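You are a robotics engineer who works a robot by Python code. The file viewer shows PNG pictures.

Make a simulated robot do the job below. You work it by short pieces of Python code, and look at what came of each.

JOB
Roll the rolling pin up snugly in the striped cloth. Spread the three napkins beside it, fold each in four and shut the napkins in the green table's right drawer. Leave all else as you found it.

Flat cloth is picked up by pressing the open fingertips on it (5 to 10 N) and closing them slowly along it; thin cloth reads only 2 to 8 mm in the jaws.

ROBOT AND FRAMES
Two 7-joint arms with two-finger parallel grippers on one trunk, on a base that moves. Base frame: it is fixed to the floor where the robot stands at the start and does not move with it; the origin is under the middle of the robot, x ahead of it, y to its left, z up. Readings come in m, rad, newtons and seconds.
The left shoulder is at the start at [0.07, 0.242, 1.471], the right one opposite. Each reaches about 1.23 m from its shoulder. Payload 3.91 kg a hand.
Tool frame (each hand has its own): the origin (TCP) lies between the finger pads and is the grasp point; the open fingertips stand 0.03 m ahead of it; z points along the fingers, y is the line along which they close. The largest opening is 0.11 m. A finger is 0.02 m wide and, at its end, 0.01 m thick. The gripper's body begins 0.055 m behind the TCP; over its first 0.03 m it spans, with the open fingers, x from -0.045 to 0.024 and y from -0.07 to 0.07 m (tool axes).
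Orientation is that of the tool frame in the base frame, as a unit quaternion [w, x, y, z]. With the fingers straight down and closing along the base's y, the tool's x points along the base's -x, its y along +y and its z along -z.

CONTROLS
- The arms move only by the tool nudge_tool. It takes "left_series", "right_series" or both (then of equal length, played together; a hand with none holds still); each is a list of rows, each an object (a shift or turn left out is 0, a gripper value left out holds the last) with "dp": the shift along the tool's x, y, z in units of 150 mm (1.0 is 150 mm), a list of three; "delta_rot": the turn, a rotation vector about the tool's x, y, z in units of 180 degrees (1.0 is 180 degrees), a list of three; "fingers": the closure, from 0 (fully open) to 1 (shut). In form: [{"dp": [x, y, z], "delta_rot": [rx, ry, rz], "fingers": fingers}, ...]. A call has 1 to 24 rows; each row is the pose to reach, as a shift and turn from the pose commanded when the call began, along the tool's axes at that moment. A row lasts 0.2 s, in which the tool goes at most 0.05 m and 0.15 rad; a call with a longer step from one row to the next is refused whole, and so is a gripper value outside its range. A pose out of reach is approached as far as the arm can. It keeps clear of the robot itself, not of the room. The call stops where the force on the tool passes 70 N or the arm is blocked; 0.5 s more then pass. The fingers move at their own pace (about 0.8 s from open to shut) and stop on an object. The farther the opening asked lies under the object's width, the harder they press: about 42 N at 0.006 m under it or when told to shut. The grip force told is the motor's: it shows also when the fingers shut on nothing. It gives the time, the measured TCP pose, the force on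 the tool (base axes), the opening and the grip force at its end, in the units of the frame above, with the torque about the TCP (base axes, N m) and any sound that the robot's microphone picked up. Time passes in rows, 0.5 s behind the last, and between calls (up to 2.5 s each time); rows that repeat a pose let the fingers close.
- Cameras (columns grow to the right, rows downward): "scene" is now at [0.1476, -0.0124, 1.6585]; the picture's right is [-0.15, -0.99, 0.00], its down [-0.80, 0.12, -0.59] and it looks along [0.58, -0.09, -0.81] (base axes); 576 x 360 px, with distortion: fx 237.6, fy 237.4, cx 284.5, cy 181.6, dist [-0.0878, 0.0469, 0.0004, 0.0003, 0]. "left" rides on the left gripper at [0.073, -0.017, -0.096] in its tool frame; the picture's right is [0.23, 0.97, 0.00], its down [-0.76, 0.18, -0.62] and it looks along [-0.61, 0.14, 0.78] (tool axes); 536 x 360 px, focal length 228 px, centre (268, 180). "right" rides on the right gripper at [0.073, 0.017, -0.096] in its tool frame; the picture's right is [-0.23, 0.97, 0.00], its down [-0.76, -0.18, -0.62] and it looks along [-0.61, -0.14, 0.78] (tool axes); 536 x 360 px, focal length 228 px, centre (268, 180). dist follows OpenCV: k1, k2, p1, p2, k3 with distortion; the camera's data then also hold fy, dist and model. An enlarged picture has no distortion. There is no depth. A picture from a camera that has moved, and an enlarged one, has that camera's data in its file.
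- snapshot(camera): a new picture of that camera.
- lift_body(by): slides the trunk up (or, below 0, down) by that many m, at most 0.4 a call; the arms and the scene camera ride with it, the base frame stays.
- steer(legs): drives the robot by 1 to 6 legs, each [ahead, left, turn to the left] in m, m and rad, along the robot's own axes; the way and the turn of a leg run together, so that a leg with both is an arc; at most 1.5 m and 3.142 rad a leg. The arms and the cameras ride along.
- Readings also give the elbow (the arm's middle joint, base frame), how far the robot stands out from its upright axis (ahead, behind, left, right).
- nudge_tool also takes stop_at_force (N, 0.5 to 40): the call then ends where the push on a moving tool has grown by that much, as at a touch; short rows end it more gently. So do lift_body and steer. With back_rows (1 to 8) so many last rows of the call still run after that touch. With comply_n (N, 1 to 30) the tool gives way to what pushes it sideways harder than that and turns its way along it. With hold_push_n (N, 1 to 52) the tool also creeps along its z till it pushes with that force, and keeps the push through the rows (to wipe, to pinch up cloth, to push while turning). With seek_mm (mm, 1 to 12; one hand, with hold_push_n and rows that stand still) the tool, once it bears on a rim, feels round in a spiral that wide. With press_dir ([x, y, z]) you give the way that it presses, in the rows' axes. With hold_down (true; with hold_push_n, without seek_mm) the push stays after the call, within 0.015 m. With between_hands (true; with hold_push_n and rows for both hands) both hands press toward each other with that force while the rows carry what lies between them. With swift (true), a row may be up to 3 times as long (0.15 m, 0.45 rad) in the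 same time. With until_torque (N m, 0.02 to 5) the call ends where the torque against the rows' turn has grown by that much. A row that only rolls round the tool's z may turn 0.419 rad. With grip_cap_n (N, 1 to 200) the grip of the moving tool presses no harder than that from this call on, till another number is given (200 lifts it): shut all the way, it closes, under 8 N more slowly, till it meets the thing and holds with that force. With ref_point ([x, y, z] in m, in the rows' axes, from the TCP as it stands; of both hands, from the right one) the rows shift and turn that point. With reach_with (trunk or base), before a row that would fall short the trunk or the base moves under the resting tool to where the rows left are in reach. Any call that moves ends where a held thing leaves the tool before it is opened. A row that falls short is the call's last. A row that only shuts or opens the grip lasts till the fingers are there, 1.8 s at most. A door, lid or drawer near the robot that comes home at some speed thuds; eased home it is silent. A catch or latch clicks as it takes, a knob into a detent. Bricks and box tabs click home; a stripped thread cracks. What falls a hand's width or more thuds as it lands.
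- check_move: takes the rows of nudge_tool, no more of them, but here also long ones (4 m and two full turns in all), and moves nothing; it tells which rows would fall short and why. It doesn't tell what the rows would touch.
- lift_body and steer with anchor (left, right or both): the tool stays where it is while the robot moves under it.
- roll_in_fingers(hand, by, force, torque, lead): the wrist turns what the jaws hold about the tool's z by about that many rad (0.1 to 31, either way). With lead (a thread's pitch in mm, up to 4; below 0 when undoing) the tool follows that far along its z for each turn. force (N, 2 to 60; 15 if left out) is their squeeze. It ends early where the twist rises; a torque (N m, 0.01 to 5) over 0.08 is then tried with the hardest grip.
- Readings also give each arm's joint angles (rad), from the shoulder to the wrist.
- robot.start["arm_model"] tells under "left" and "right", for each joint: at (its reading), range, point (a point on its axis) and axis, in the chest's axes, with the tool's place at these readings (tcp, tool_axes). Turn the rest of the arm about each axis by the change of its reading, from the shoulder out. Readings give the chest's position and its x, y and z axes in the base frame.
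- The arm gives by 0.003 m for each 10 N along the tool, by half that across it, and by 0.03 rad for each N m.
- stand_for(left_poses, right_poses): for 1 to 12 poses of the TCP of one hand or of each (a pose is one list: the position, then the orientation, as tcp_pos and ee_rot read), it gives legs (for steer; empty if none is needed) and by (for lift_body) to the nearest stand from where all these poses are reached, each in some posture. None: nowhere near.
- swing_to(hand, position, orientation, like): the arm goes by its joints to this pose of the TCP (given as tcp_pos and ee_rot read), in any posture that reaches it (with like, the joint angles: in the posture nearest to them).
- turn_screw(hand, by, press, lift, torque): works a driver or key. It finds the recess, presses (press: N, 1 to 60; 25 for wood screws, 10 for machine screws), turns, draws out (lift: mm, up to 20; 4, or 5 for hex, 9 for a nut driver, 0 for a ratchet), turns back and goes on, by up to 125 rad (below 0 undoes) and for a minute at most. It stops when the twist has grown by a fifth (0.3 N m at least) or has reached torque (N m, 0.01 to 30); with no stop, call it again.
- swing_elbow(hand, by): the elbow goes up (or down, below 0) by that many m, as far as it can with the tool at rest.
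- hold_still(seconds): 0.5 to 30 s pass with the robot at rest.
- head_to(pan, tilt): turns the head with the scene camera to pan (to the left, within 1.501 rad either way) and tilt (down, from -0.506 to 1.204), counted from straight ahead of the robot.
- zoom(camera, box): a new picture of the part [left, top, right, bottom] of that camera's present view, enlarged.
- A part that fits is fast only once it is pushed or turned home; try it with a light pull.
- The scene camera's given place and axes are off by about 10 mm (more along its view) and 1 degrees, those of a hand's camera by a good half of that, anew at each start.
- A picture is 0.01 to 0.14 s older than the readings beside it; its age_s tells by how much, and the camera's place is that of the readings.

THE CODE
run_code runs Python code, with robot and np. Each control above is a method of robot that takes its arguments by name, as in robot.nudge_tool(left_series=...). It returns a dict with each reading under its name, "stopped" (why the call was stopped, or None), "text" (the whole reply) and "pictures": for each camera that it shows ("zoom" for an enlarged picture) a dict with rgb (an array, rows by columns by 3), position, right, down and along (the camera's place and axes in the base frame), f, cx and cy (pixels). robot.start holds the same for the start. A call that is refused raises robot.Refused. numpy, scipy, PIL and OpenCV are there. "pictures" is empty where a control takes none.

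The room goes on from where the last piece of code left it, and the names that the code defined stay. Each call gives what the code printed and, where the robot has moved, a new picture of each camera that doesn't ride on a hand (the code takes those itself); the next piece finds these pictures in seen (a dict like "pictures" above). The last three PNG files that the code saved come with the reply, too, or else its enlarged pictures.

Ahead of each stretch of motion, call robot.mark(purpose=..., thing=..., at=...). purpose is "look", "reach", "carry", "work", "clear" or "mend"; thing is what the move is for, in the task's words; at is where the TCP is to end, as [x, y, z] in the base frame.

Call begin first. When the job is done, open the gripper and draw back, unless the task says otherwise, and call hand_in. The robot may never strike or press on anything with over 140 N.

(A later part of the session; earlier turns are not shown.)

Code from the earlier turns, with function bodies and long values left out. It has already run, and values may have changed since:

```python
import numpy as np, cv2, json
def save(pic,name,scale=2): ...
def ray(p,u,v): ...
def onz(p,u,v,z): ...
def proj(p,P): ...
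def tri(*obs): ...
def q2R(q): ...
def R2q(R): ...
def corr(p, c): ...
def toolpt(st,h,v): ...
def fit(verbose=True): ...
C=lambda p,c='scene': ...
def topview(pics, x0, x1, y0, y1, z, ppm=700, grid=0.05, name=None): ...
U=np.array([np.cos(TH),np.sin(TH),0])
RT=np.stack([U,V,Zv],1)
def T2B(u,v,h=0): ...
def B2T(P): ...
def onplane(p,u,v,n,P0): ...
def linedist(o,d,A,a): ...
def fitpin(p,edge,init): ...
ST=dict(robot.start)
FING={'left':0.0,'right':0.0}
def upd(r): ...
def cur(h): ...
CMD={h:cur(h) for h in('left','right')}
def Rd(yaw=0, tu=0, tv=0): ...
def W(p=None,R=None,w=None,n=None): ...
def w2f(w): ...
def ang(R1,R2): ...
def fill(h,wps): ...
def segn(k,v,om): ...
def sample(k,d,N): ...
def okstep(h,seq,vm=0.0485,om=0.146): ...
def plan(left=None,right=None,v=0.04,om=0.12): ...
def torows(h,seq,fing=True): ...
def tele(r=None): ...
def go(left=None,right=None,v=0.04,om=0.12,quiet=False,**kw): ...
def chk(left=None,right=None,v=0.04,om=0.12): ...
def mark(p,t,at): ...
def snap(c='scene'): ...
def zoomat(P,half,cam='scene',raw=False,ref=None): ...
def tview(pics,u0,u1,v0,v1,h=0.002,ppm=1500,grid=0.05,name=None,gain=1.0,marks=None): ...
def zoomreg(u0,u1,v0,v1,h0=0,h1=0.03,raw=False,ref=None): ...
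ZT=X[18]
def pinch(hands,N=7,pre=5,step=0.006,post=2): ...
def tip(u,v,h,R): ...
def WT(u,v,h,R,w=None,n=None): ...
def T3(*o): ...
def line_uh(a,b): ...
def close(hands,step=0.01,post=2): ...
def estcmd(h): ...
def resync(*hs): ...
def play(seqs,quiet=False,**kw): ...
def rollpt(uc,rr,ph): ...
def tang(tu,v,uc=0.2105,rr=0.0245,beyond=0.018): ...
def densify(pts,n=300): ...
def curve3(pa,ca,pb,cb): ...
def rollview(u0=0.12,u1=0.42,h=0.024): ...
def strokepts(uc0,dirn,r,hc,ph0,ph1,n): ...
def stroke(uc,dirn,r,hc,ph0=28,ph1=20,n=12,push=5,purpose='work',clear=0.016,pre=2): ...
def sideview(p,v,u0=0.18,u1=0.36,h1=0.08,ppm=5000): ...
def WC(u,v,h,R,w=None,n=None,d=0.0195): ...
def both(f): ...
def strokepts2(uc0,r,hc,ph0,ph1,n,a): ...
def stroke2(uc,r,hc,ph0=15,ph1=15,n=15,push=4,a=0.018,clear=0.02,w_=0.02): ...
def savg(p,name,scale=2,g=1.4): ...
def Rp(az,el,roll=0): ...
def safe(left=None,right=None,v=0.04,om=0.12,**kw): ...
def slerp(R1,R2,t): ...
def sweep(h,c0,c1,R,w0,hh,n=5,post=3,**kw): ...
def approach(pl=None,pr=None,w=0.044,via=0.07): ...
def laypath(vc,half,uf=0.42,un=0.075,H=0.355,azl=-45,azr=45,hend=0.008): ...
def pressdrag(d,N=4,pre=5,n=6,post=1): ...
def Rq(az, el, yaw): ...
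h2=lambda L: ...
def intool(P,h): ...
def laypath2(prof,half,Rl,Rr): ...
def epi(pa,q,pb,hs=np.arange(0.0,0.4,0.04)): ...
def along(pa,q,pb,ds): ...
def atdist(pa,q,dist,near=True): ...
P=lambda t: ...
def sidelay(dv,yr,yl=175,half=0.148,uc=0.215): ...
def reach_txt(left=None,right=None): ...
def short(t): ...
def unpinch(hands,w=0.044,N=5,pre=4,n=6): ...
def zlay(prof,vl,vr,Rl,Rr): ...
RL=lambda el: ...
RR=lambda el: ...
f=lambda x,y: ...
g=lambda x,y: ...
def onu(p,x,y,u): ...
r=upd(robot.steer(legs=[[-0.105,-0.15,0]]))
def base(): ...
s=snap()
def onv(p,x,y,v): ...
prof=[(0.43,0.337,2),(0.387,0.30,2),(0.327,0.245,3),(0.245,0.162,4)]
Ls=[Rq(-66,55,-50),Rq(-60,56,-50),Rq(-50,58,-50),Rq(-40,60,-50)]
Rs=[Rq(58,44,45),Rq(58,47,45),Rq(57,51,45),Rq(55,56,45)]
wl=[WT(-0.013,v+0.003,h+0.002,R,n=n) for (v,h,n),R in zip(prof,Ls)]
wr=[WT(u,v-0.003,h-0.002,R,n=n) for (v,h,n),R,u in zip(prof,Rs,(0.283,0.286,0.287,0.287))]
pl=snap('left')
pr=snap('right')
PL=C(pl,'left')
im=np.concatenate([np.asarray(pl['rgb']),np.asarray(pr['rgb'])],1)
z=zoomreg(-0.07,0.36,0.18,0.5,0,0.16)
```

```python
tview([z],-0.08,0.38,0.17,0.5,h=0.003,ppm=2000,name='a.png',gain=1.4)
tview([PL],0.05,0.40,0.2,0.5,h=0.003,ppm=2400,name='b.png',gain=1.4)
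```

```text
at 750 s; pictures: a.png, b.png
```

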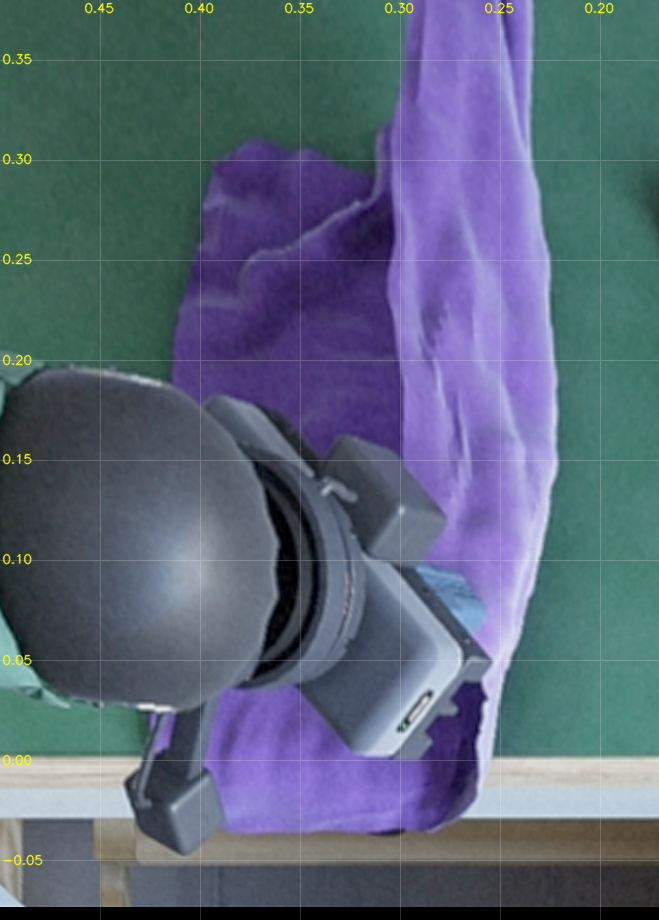

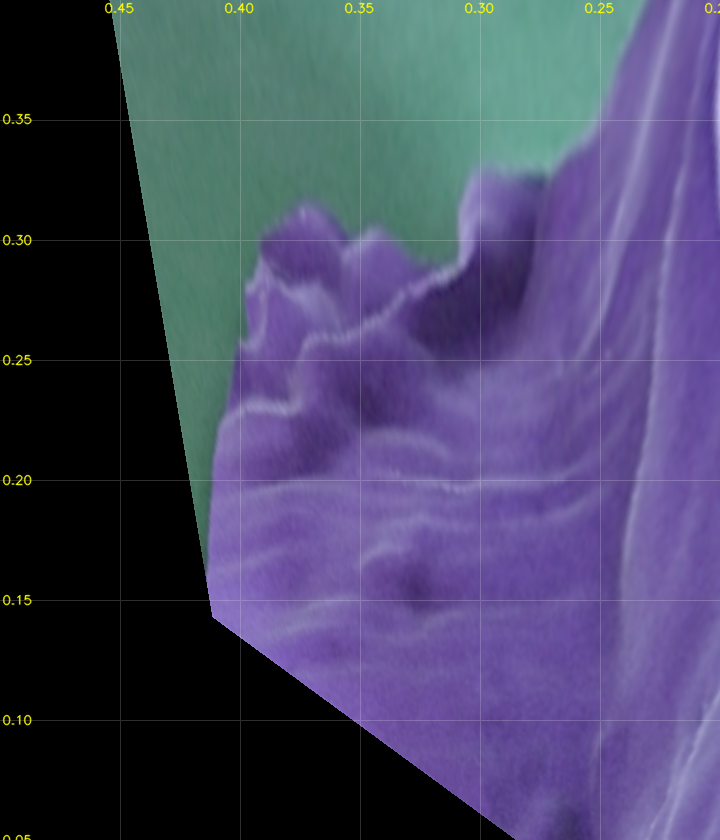

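```python
wl=[WT(-0.014,0.303,0.15,Rq(-42,64,-50),n=3),WT(-0.016,0.36,0.104,Rq(-45,72,-50),n=3),WT(-0.017,0.395,0.052,Rq(-48,80,-50),n=2),WT(-0.018,0.404,0.014,Rq(-50,85,-50),n=2)]
wr=[WT(0.286,0.295,0.148,Rq(53,62,45),n=3),WT(0.285,0.349,0.102,Rq(50,68,45),n=3),WT(0.284,0.381,0.052,Rq(47,74,45),n=2),WT(0.283,0.390,0.018,Rq(45,78,45),n=2)]
mark('work','purple napkin',tip(-0.018,0.404,0.014,Rd(-50)))
safe(left=wl,right=wr)
pl=snap('left');pr=snap('right');PL=C(pl,'left');PR=C(pr,'right')
im=np.concatenate([np.asarray(pl['rgb']),np.asarray(pr['rgb'])],1); savg({'rgb':im},'c.png',1.5,1.3)
z=zoomreg(-0.07,0.36,0.18,0.5,0,0.03); savg(z,'b.png',1.5,1.3)
tview([z],-0.08,0.38,0.17,0.5,h=0.005,ppm=2000,name='a.png',gain=1.4)
```

```text
l T [-0.0189  0.406   0.0442] F [-0.   1.   1.9] w 0.0007 g 41.8 elb [-0.15  0.82  0.51] q [ 1.18  0.96 -2.04  2.08  0.85 -0.97  0.53]
  r T [0.2788 0.3858 0.0476] F [0.3 0.3 0. ] w 0.0022 g 42.2 elb [-0.   -0.06  0.37] q [ 1.02  0.03 -1.52  1.1   0.98 -1.15  0.35]
at 753 s; pictures: scene, c.png, b.png, a.png
```

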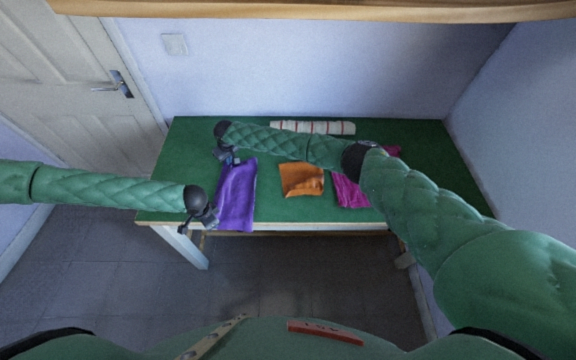

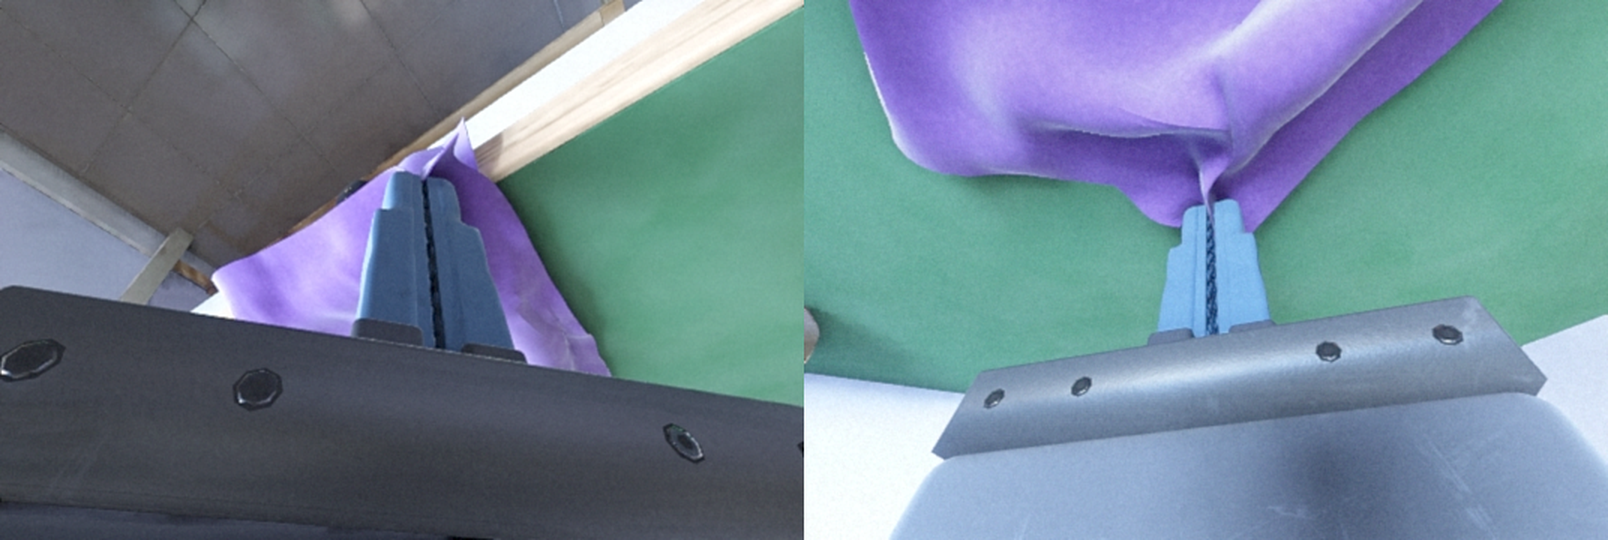

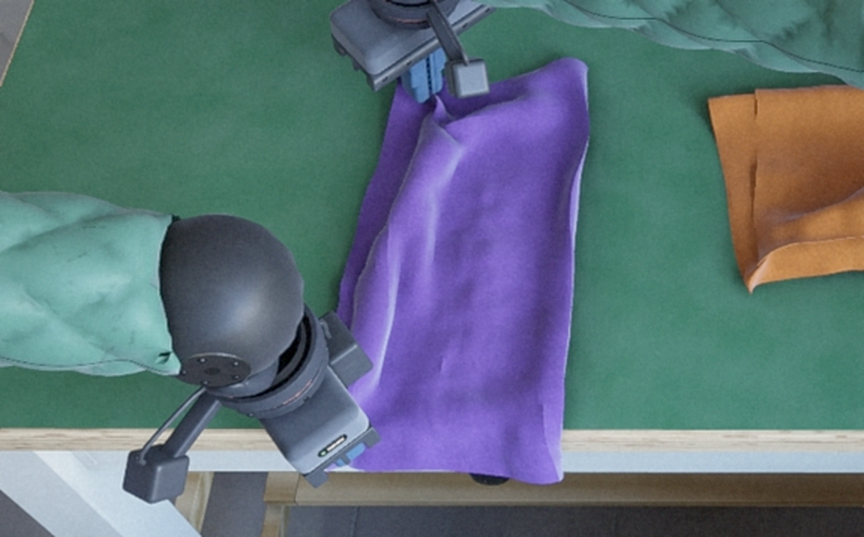

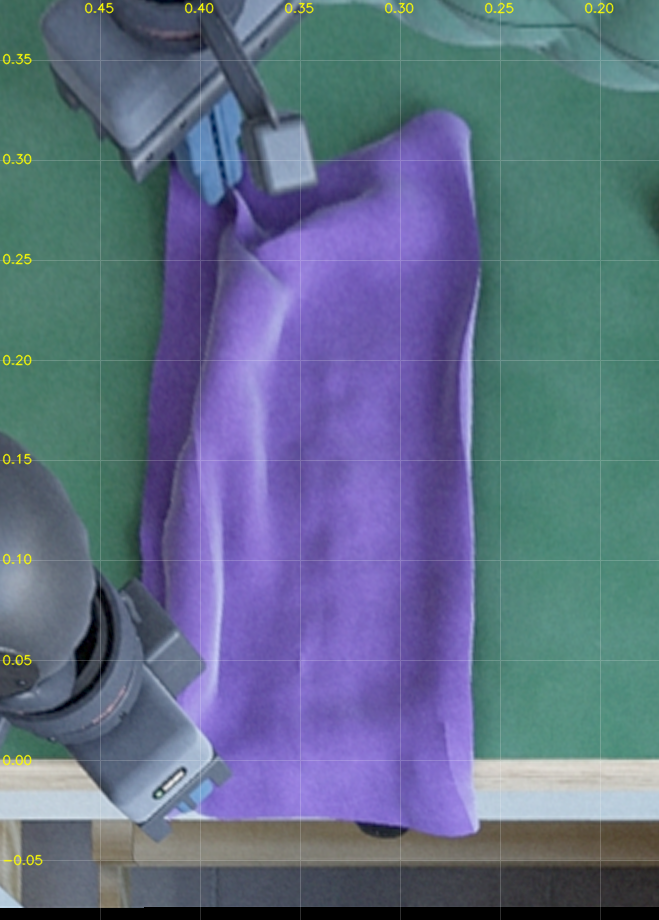

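```python
def Re(hand,phi,s=20):
    p,s=np.radians([phi,s]);sg=1 if hand=='left' else -1
    z=np.cos(s)*np.array([np.cos(p),0,-np.sin(p)])+np.sin(s)*np.array([0,-sg,0.]);y=sg*np.array([np.sin(p),0,np.cos(p)])
    return RT@np.stack([np.cross(y,z),y,z],1)
RLc=Rq(-50,85,-50);RRc=Rq(45,78,45)
wl=[WT(-0.018,0.404,0.011,RLc,w=0.016,n=2),WT(-0.021,0.407,0.045,RLc,w=0.03,n=2),WT(-0.05,0.425,0.06,Re('left',55),w=0.045,n=6),WT(-0.07,0.425,0.035,Re('left',22),w=0.06,n=5),WT(-0.075,0.425,-0.004,Re('left',0),n=4)]
wr=[WT(0.283,0.390,0.014,RRc,w=0.016,n=2),WT(0.278,0.386,0.055,RRc,w=0.03,n=2),WT(0.12,0.32,0.10,Re('right',58),w=0.045,n=6),WT(-0.04,0.275,0.06,Re('right',24),w=0.06,n=5),WT(-0.075,0.26,-0.004,Re('right',0),n=4)]
chk(wl,wr)
prof=[(-0.009,0.0,0),(0.005,0.06,25),(0.06,0.125,55),(0.14,0.15,85),(0.225,0.115,108),(0.275,0.05,120),(0.285,0.015,125)]
chk(wl+[WT(u,0.40,h,Re('left',p)) for u,h,p in prof],wr+[WT(u,0.285,h,Re('right',p)) for u,h,p in prof])
```

```text
26 rows; every row is in reach
50 rows; every row is in reach
at 753 s; pictures: scene
```

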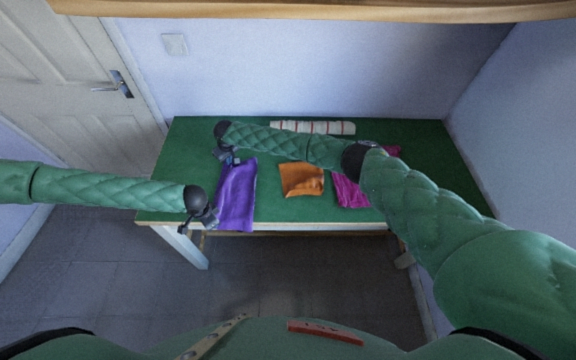

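```python
mark('reach','purple napkin',tip(-0.075,0.425,-0.004,Re('left',0)))
safe(left=wl,right=wr)
pl=snap('left');pr=snap('right');PL=C(pl,'left');PR=C(pr,'right')
im=np.concatenate([np.asarray(pl['rgb']),np.asarray(pr['rgb'])],1); savg({'rgb':im},'c.png',1.5,1.3)
z=zoomreg(-0.1,0.36,0.18,0.5,0,0.03); savg(z,'b.png',1.5,1.3)
tview([z],-0.1,0.36,0.17,0.5,h=0.005,ppm=2000,name='a.png',gain=1.4)
```

```text
l T [-0.1044  0.4353 -0.0032] F [-1.7  1.   2.1] w 0.0605 g 0.0 elb [-0.29  0.83  0.37] q [ 0.59  0.99 -2.    1.86 -1.5  -1.34  0.8 ]
  r T [-0.1036  0.2502 -0.0029] F [0.2 0.4 0. ] w 0.0587 g 0.1 elb [-0.14 -0.23  0.24] q [ 0.71  0.33 -2.15  1.74 -1.09 -1.6   0.44]
at 764 s; pictures: scene, c.png, b.png, a.png
```

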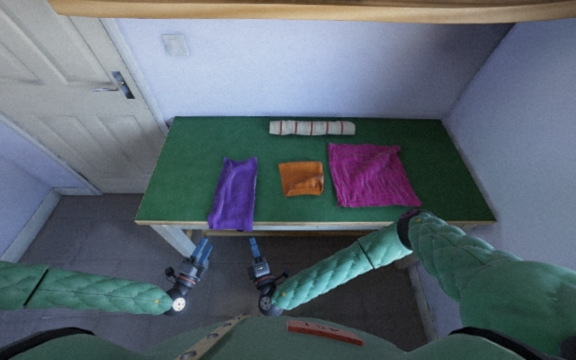

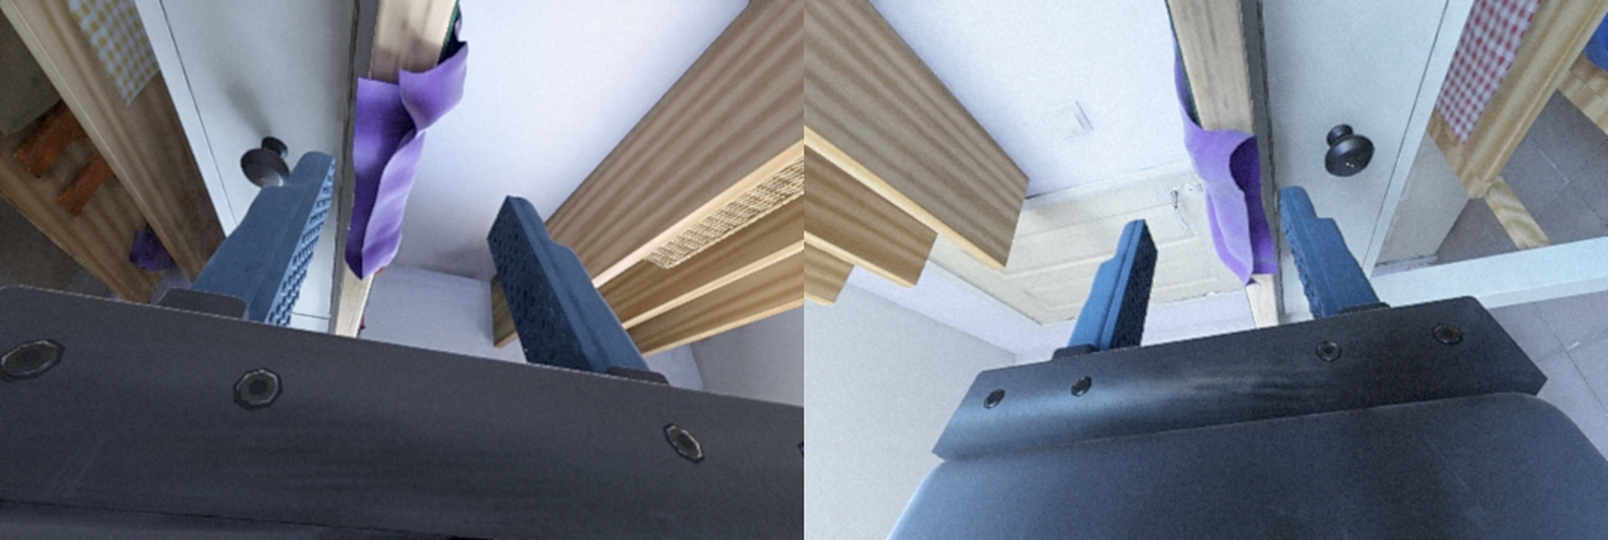

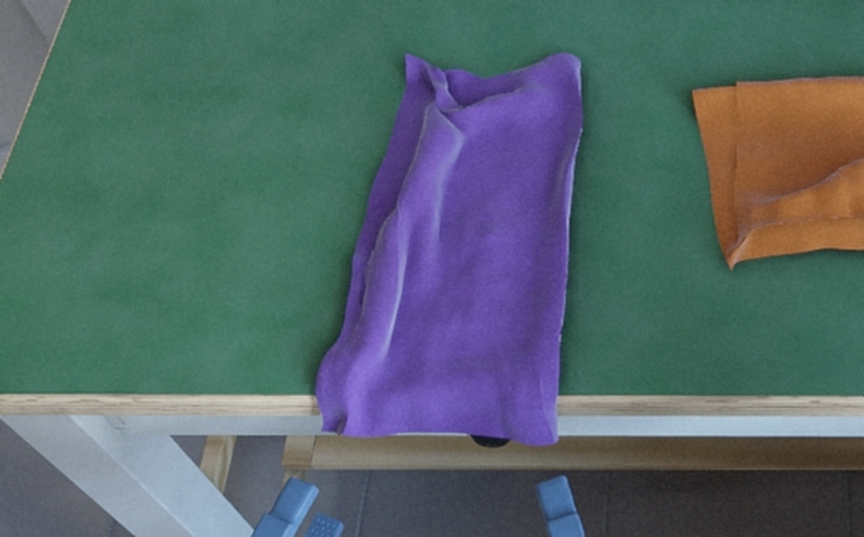

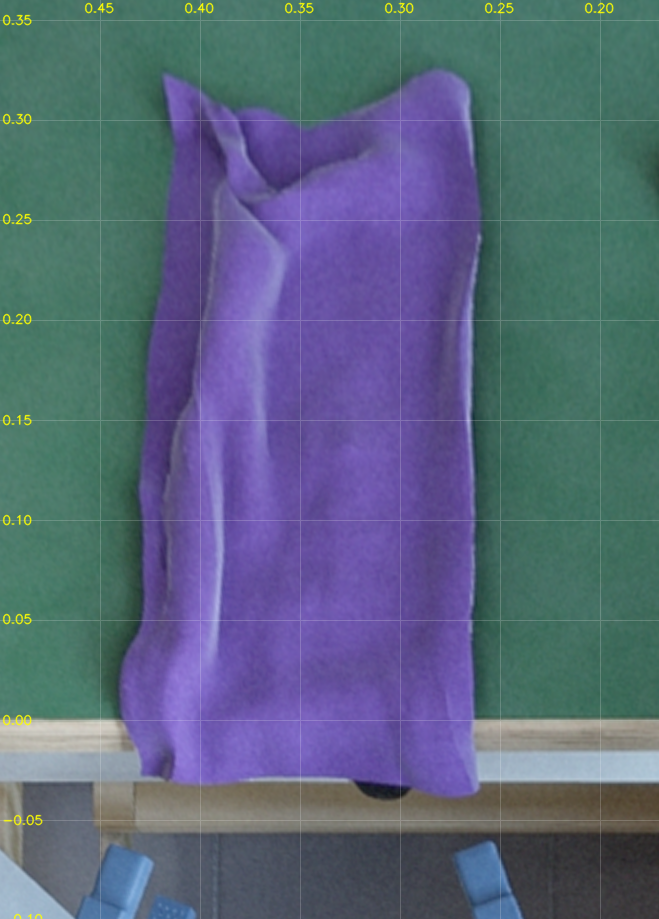

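```python
zl=C(robot.zoom(camera='left',box=[170,20,370,220])['pictures']['zoom'],'left');save(zl,'a.png',2)
zr=C(robot.zoom(camera='right',box=[180,40,380,240])['pictures']['zoom'],'right');save(zr,'b.png',2)
print(np.asarray(zl['rgb']).shape)
print('bottom L',T3((PL,*f(358,77)),(PR,*g(1276,273))))
print('top L',T3((PL,*f(400,69)),(PR,*g(1252,285))))
print('tube',T3((PL,*f(361,278)),(PR,*g(1254,137))))
print('knob',T3((PL,*f(264,168)),(PR,*g(1349,156))))
```

```text
(360, 536, 3)
bottom L (array([-0.0143,  0.4266, -0.0345]), [0.0024, 0.0024])
top L (array([-0.0169,  0.436 , -0.0137]), [0.0059, 0.0059])
tube (array([-0.0242,  0.2623, -0.0221]), [0.006, 0.006])
knob (array([ 0.013 ,  0.3284, -0.0961]), [0.0018, 0.0018])
at 764 s; pictures: a.png, b.png
```

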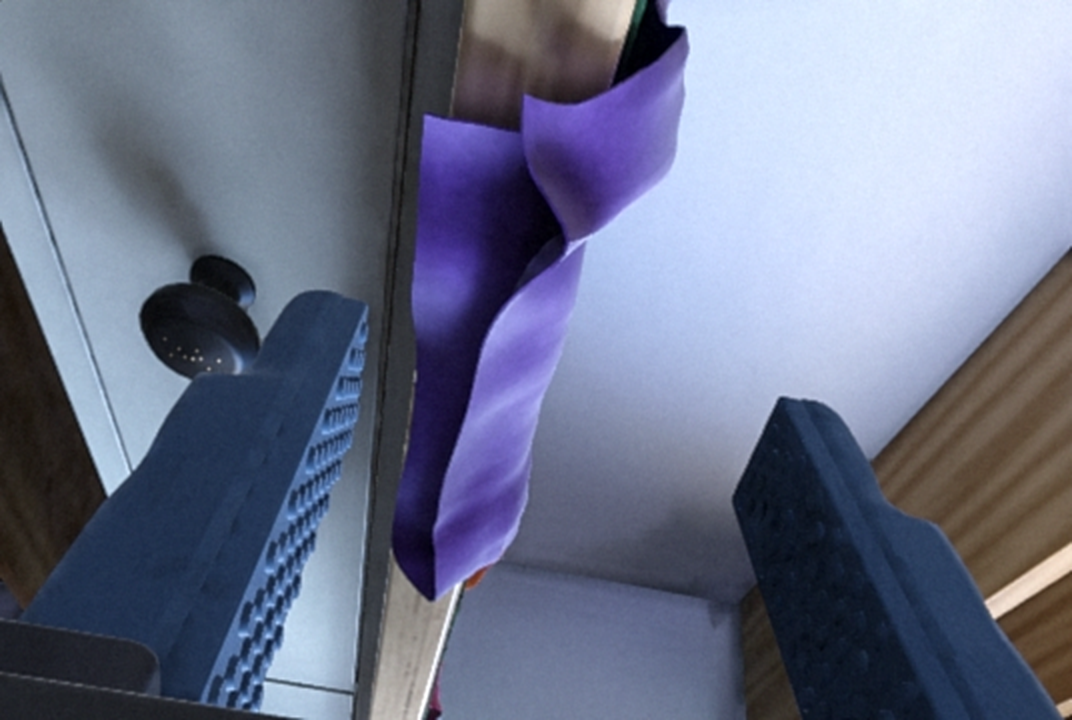

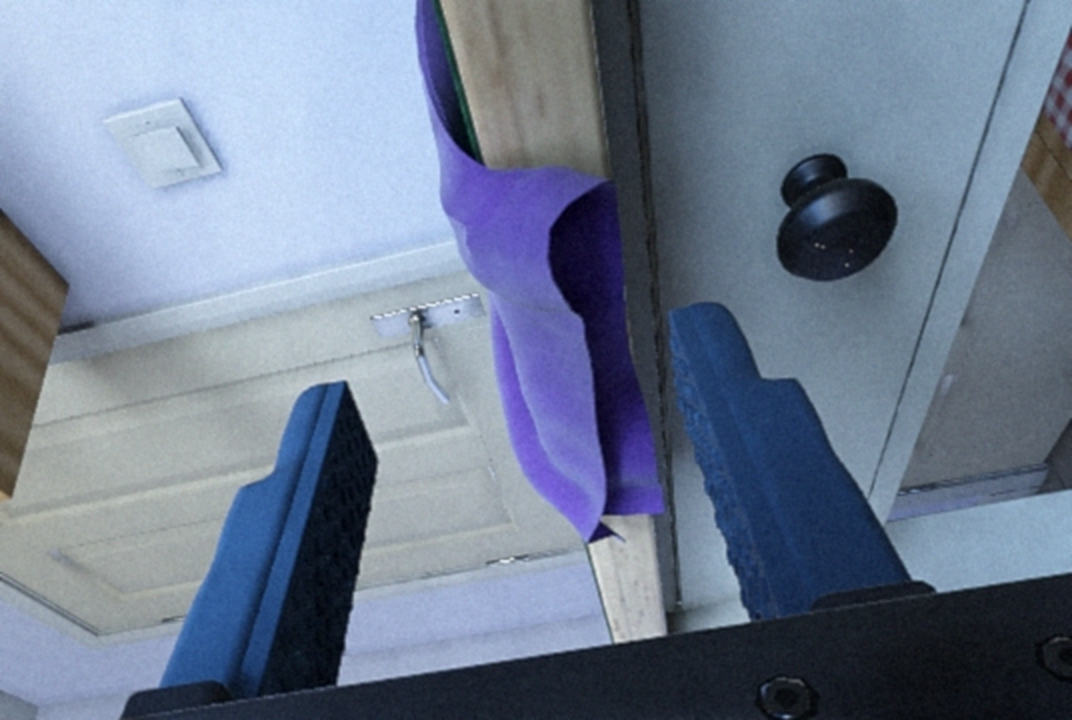

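```python
RLe=Re('left',-12);RRe=Re('right',-12)
wl=[WT(-0.04,0.413,-0.012,RLe,w=0.07,n=3),WT(-0.0095,0.402,-0.010,RLe,n=3),WT(-0.0095,0.402,-0.009,RLe,n=1)]
wr=[WT(-0.04,0.271,-0.012,RRe,w=0.07,n=3),WT(-0.0095,0.282,-0.010,RRe,n=3),WT(-0.0095,0.282,-0.009,RRe,n=1)]
mark('reach','purple napkin',tip(-0.0095,0.402,-0.009,RLe))
safe(left=wl,right=wr)
pl=snap('left');pr=snap('right');PL=C(pl,'left');PR=C(pr,'right')
im=np.concatenate([np.asarray(pl['rgb']),np.asarray(pr['rgb'])],1); savg({'rgb':im},'c.png',1.5,1.3)
zl=robot.zoom(camera='left',box=[180,60,380,220])['pictures']['zoom'];savg(zl,'a.png',1.5,1.4)
zr=robot.zoom(camera='right',box=[170,60,370,220])['pictures']['zoom'];savg(zr,'b.png',1.5,1.4)
```

```text
l T [-0.0377  0.4123 -0.0144] F [-1.9  1.1  2. ] w 0.0695 g 0.0 elb [-0.26  0.79  0.34] q [ 0.61  0.87 -1.95  1.69 -1.58 -1.43  0.82]
  r T [-0.0366  0.2715 -0.0147] F [ 0.1  0.5 -0.4] w 0.0695 g 0.0 elb [-0.14 -0.2   0.23] q [ 0.7   0.28 -2.08  1.54 -1.24 -1.57  0.48]
at 766 s; pictures: scene, c.png, a.png, b.png
```

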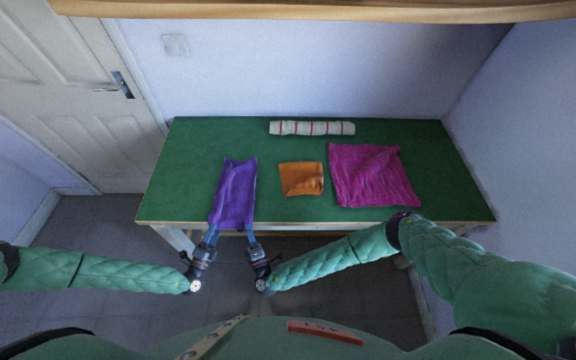

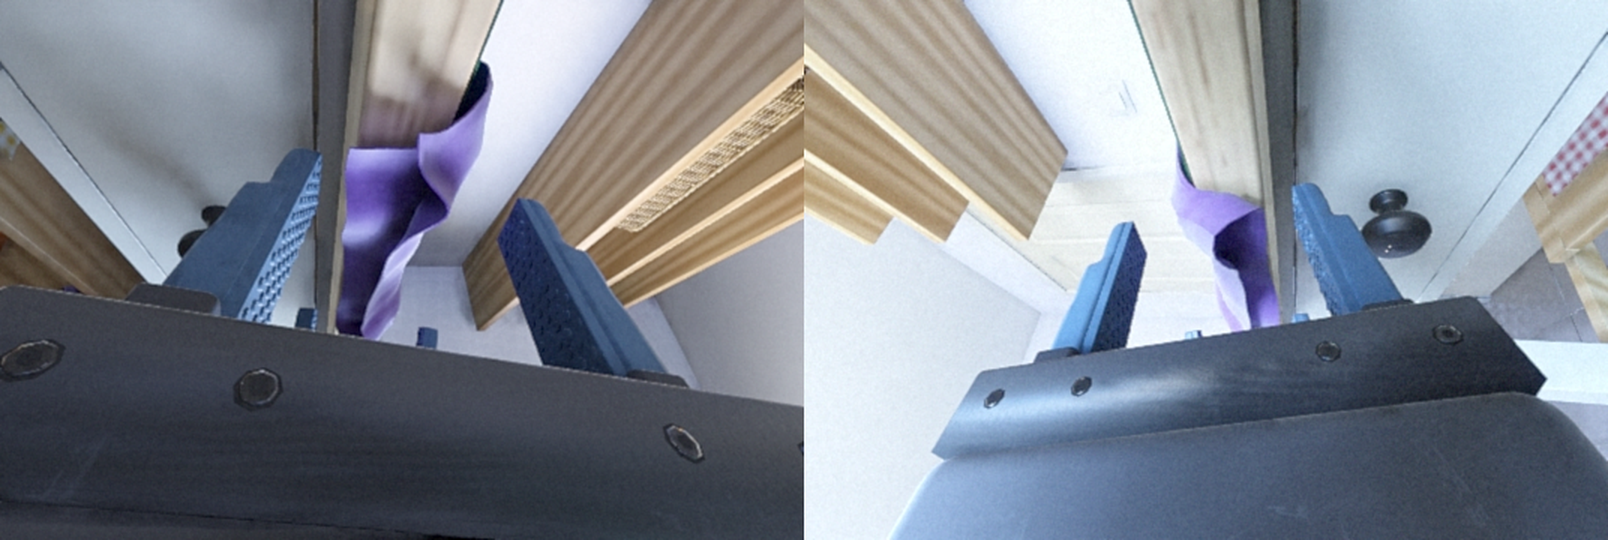

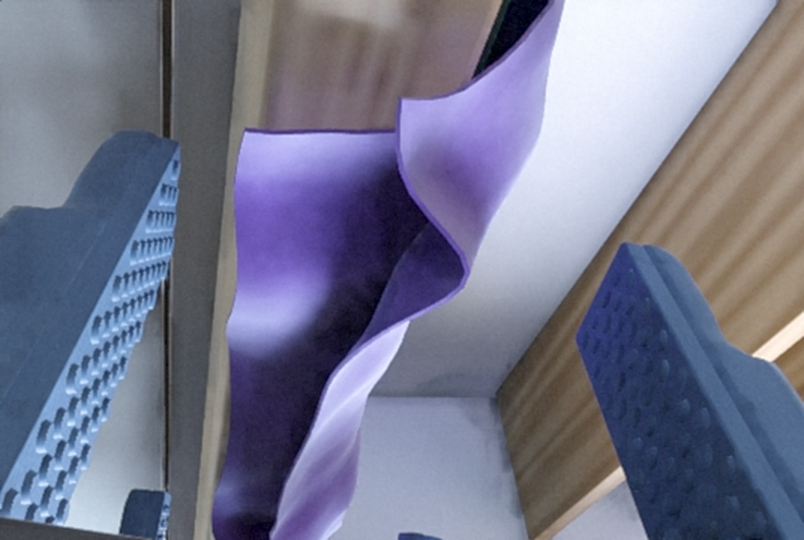

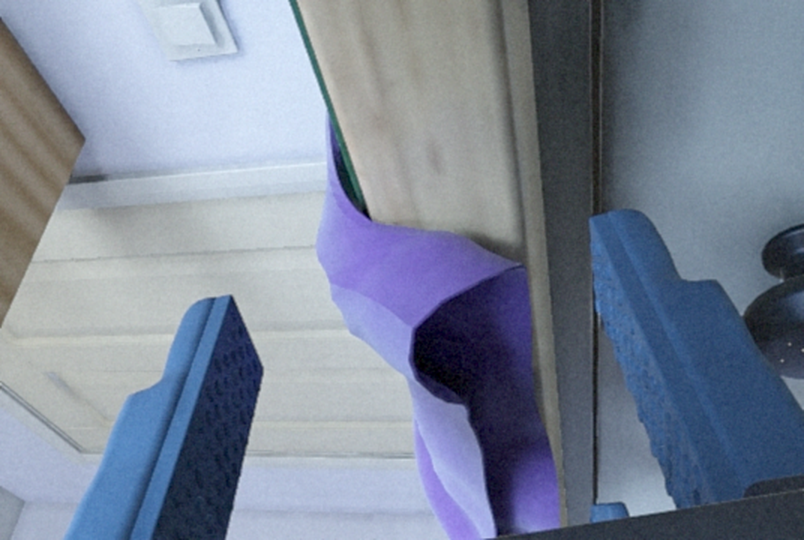

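```python
zl2=C(zl,'left');zr2=C(zr,'right')
print('hem corner on h=-.034',np.round(B2T(onz(zl2,*f(245,130),ZT-0.034)),4), 'v=.425',onv(zl2,*f(245,130),0.425), 'v=.42',onv(zl2,*f(245,130),0.42))
RL1=Re('left',-6);RR1=Re('right',-6)
mark('work','purple napkin',tip(-0.011,0.402,0.002,RL1))
go(left=[WT(-0.0095,0.402,-0.005,RLe,w=0.035,n=4),WT(-0.010,0.402,0.001,RL1,w=0.0,n=4),W(n=3)],right=[WT(-0.0095,0.282,-0.005,RRe,w=0.035,n=4),WT(-0.010,0.282,0.001,RR1,w=0.0,n=4),W(n=3)])
pl=snap('left');pr=snap('right');PL=C(pl,'left');PR=C(pr,'right')
zl=robot.zoom(camera='left',box=[180,40,380,200])['pictures']['zoom'];savg(zl,'a.png',1.5,1.4)
zr=robot.zoom(camera='right',box=[170,40,370,200])['pictures']['zoom'];savg(zr,'c.png',1.5,1.4)
z=zoomreg(-0.1,0.36,0.18,0.5,0,0.03); savg(z,'b.png',1.5,1.3)
```

```text
hem corner on h=-.034 [ 0.0096  0.4052 -0.034 ] v=.425 [-0.013  0.425 -0.037] v=.42 [-0.007  0.42  -0.036]
  l T [-0.0424  0.4113 -0.0001] F [-1.5  0.6  1.7] w 0.0025 g 33.1 elb [-0.26  0.8   0.35] q [ 0.62  0.91 -1.94  1.75 -1.54 -1.38  0.8 ]
  r T [-0.0381  0.2687 -0.0183] F [-0.1  0.6 -0.7] w 0.0036 g 0.0 elb [-0.14 -0.22  0.24] q [ 0.7   0.3  -2.05  1.6  -1.13 -1.49  0.47]
  STOPPED: stopped in row 8 (right hand): the force on the tool passed its limit at 83 N (the readings are from after the stop); the commanded pose is now the measured one
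at 769 s; hardest force stop 83 N; pictures: scene, a.png, c.png, b.png
```

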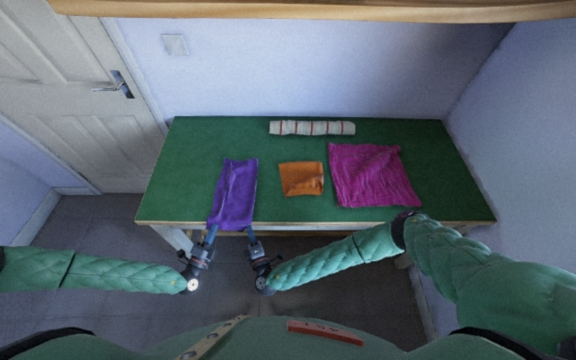

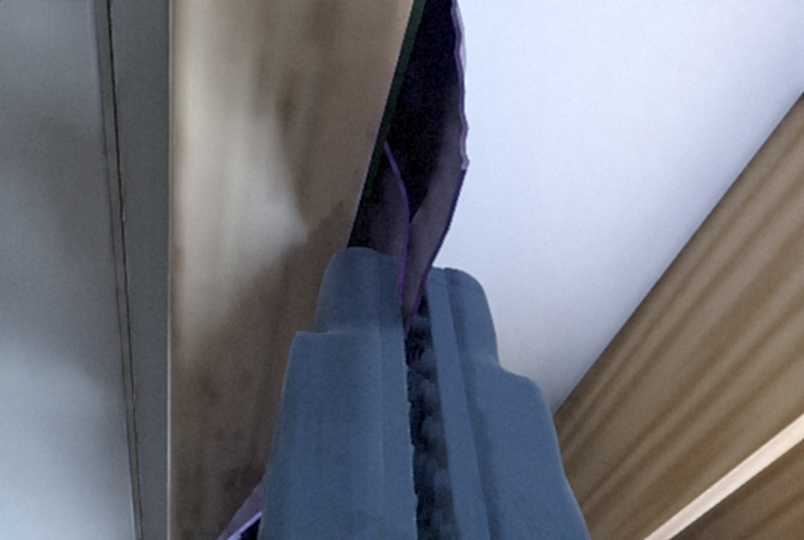

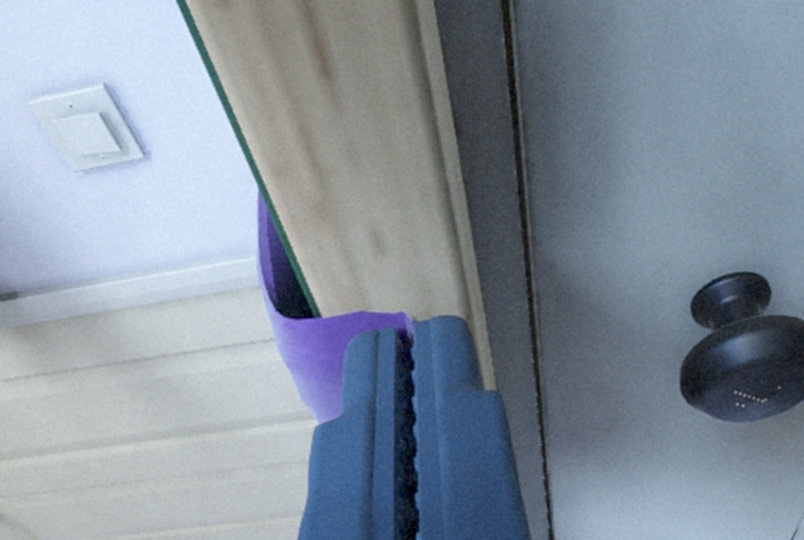

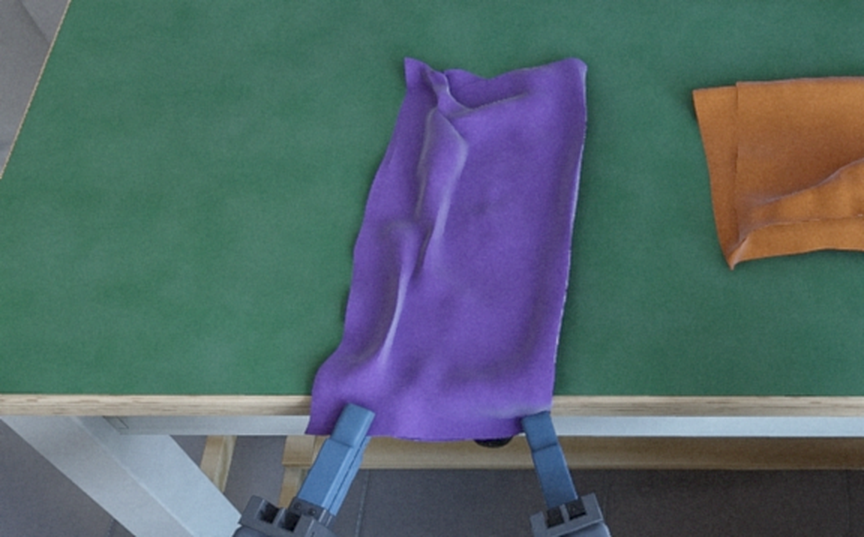

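```python
for h in('left','right'): print(h,'tips',np.round(B2T(toolpt(ST,h,[0,0,0.03])),4))
FING['right']=w2f(0.0036)
Rr_=CMD['right'][1];Rl_=CMD['left'][1]
mark('mend','purple napkin',tip(-0.005,0.279,0.035,Re('right',15)))
go(left=[WT(-0.016,0.401,0.003,Rl_,w=0,n=2),W(n=2),WT(-0.016,0.401,0.014,Re('left',2),n=2),WT(0.0,0.40,0.04,Re('left',18),n=3)],
   right=[WT(-0.016,0.279,-0.014,Rr_,w=0,n=2),W(n=2),WT(-0.016,0.280,0.014,Re('right',2),n=2),WT(0.0,0.280,0.04,Re('right',18),n=3)])
pl=snap('left');pr=snap('right');PL=C(pl,'left');PR=C(pr,'right')
im=np.concatenate([np.asarray(pl['rgb']),np.asarray(pr['rgb'])],1); savg({'rgb':im},'c.png',1.5,1.3)
z=zoomreg(-0.1,0.36,0.18,0.5,0,0.03); savg(z,'b.png',1.5,1.3)
```

```text
left tips [-0.0145  0.401   0.0042]
right tips [-0.0101  0.2792 -0.0166]
  l T [-0.0408  0.4137 -0.0041] F [-1.7  0.8  1.9] w 0.0025 g 33.1 elb [-0.26  0.81  0.35] q [ 0.61  0.91 -1.94  1.75 -1.54 -1.38  0.81]
  r T [-0.0402  0.2696 -0.018 ] F [ 0.1  0.4 -0.3] w 0.0022 g 42.3 elb [-0.14 -0.22  0.24] q [ 0.7   0.31 -2.05  1.61 -1.13 -1.49  0.46]
  STOPPED: stopped in row 4 (right hand): the held thing left the tool; the commanded pose is now the measured one
at 770 s; pictures: scene, c.png, b.png
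```

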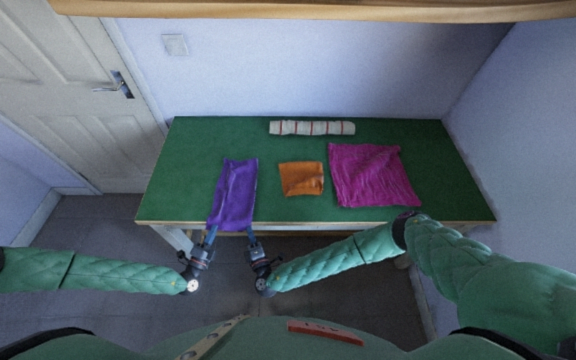

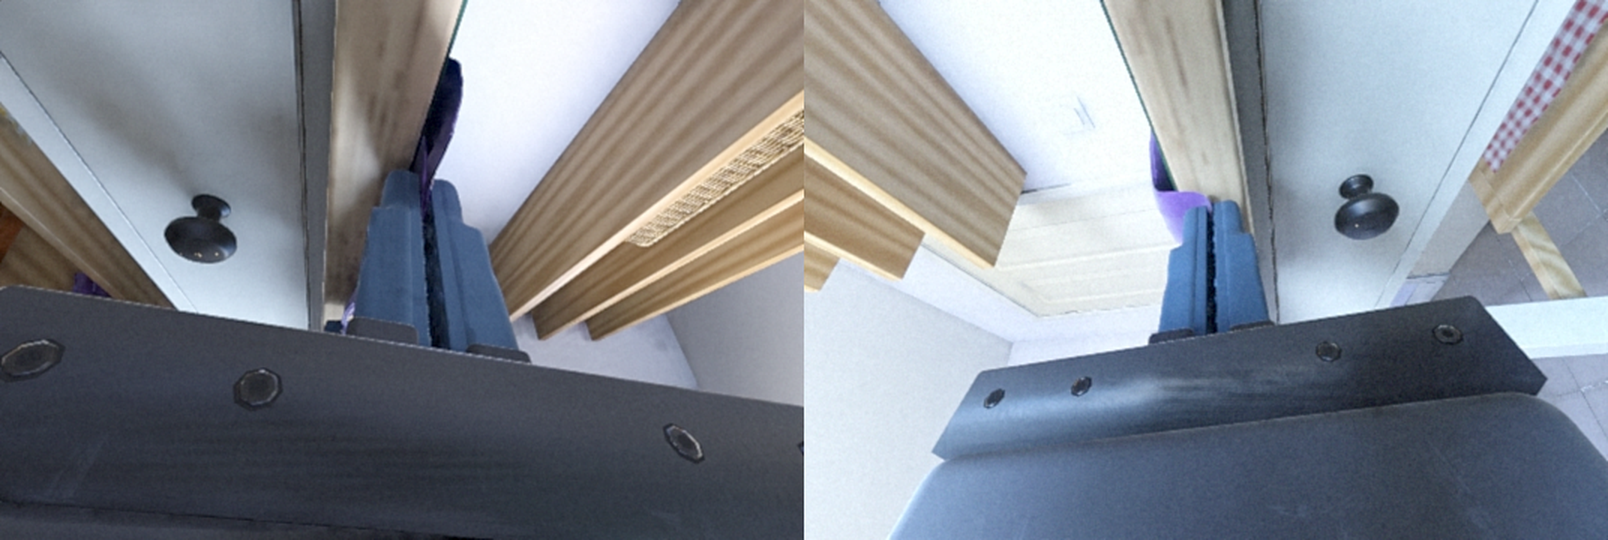

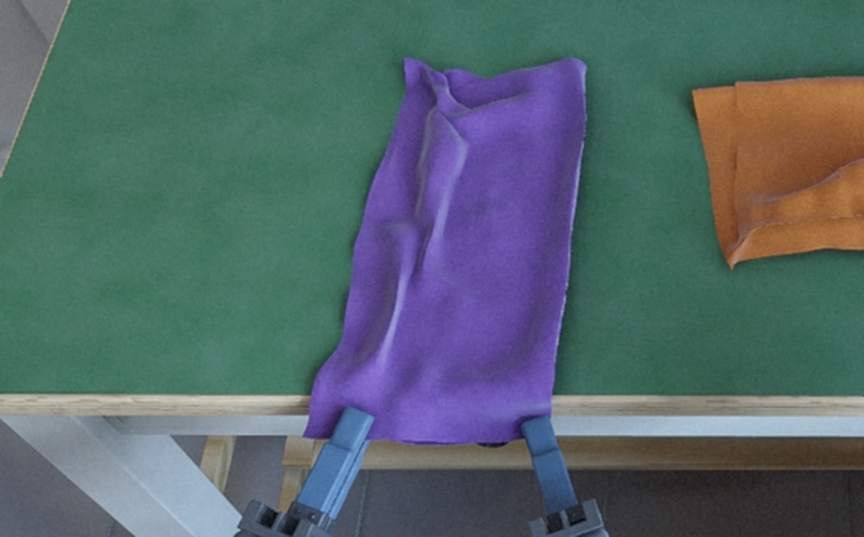

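```python
mark('work','purple napkin',tip(0.02,0.28,0.066,Re('right',32)))
go(left=[WT(-0.015,0.401,0.016,Re('left',2),n=3),WT(0.0,0.40,0.042,Re('left',18),n=3),WT(0.022,0.399,0.068,Re('left',34),n=3)],
   right=[WT(-0.015,0.280,0.014,Re('right',2),n=3),WT(0.0,0.280,0.042,Re('right',18),n=3),WT(0.022,0.280,0.068,Re('right',34),n=3)])
pl=snap('left');pr=snap('right');PL=C(pl,'left');PR=C(pr,'right')
im=np.concatenate([np.asarray(pl['rgb']),np.asarray(pr['rgb'])],1); savg({'rgb':im},'c.png',1.5,1.3)
z=zoomreg(-0.1,0.36,0.18,0.5,0,0.03); savg(z,'b.png',1.5,1.3)
```

```text
l T [-0.0009  0.4099  0.0836] F [-1.   0.7  1.8] w 0.0025 g 33.0 elb [-0.26  0.87  0.47] q [ 0.9   1.11 -1.95  2.15 -0.64 -0.82  0.49]
  r T [-0.0008  0.2694  0.0828] F [0.2 0.4 0.1] w 0.0018 g 42.0 elb [-0.1  -0.28  0.31] q [ 0.84  0.44 -1.85  2.   -0.35 -1.27  0.26]
at 773 s; pictures: scene, c.png, b.png
```

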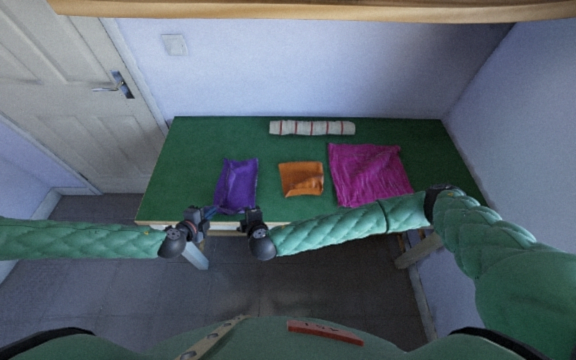

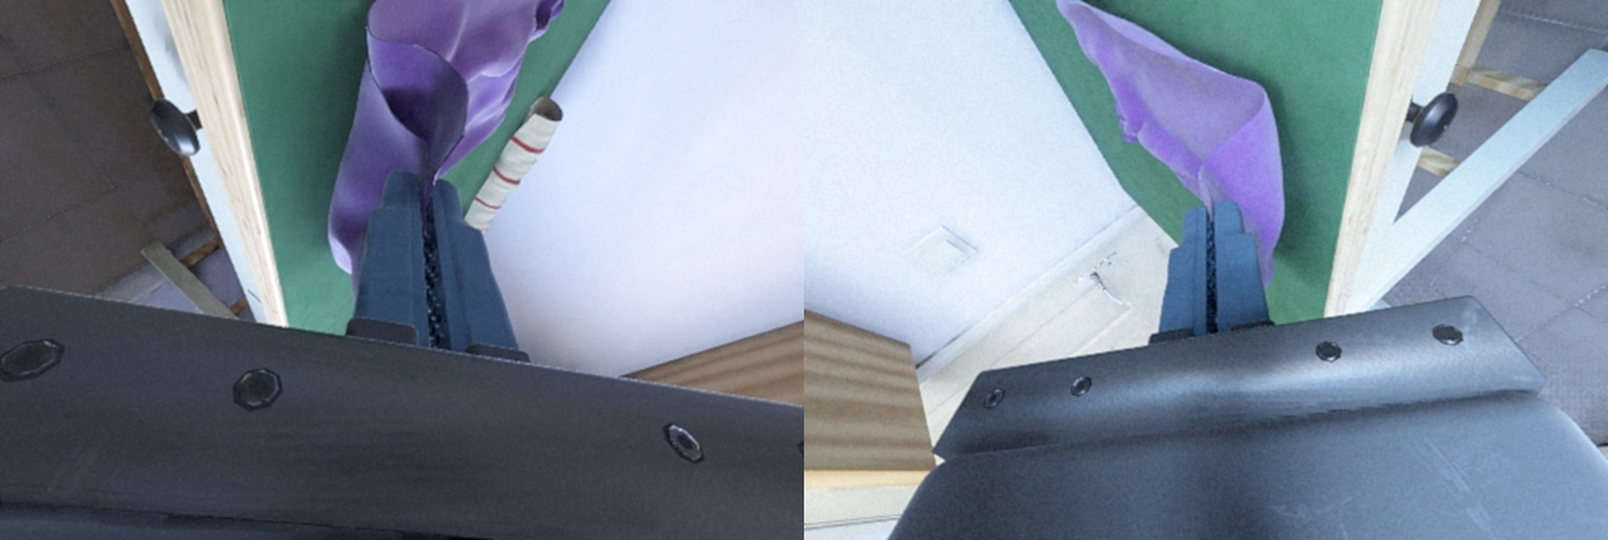

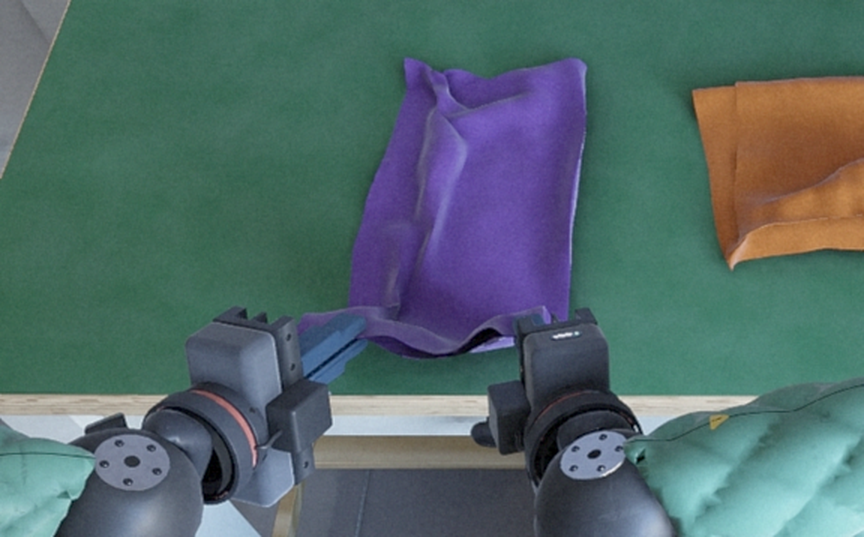

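```python
prof=[(0.07,0.116,62,4),(0.14,0.14,88,4),(0.21,0.12,108,3),(0.258,0.068,121,3),(0.277,0.034,126,2)]
wl=[WT(u,0.402,h,Re('left',p),n=n) for u,h,p,n in prof];wr=[WT(u,0.275,h,Re('right',p),n=n) for u,h,p,n in prof]
mark('work','purple napkin',tip(0.277,0.402,0.034,Re('left',126)))
safe(left=wl,right=wr)
pl=snap('left');pr=snap('right');PL=C(pl,'left');PR=C(pr,'right')
im=np.concatenate([np.asarray(pl['rgb']),np.asarray(pr['rgb'])],1); savg({'rgb':im},'c.png',1.5,1.3)
z=zoomreg(0.08,0.4,0.2,0.48,0,0.05); savg(z,'b.png',1.5,1.3)
```

```text
l T [0.2935 0.413  0.0573] F [0.  0.8 2.3] w 0.0025 g 32.4 elb [-0.    0.64  0.49] q [ 1.26  0.52 -1.96  0.96  2.24 -1.41 -1.21]
  r T [0.2946 0.2655 0.0556] F [ 0.1 -0.3  0.2] w 0.0022 g 41.9 elb [ 0.01 -0.08  0.39] q [ 1.06  0.05 -1.49  0.72  1.85 -1.49 -0.9 ]
at 777 s; pictures: scene, c.png, b.png
```

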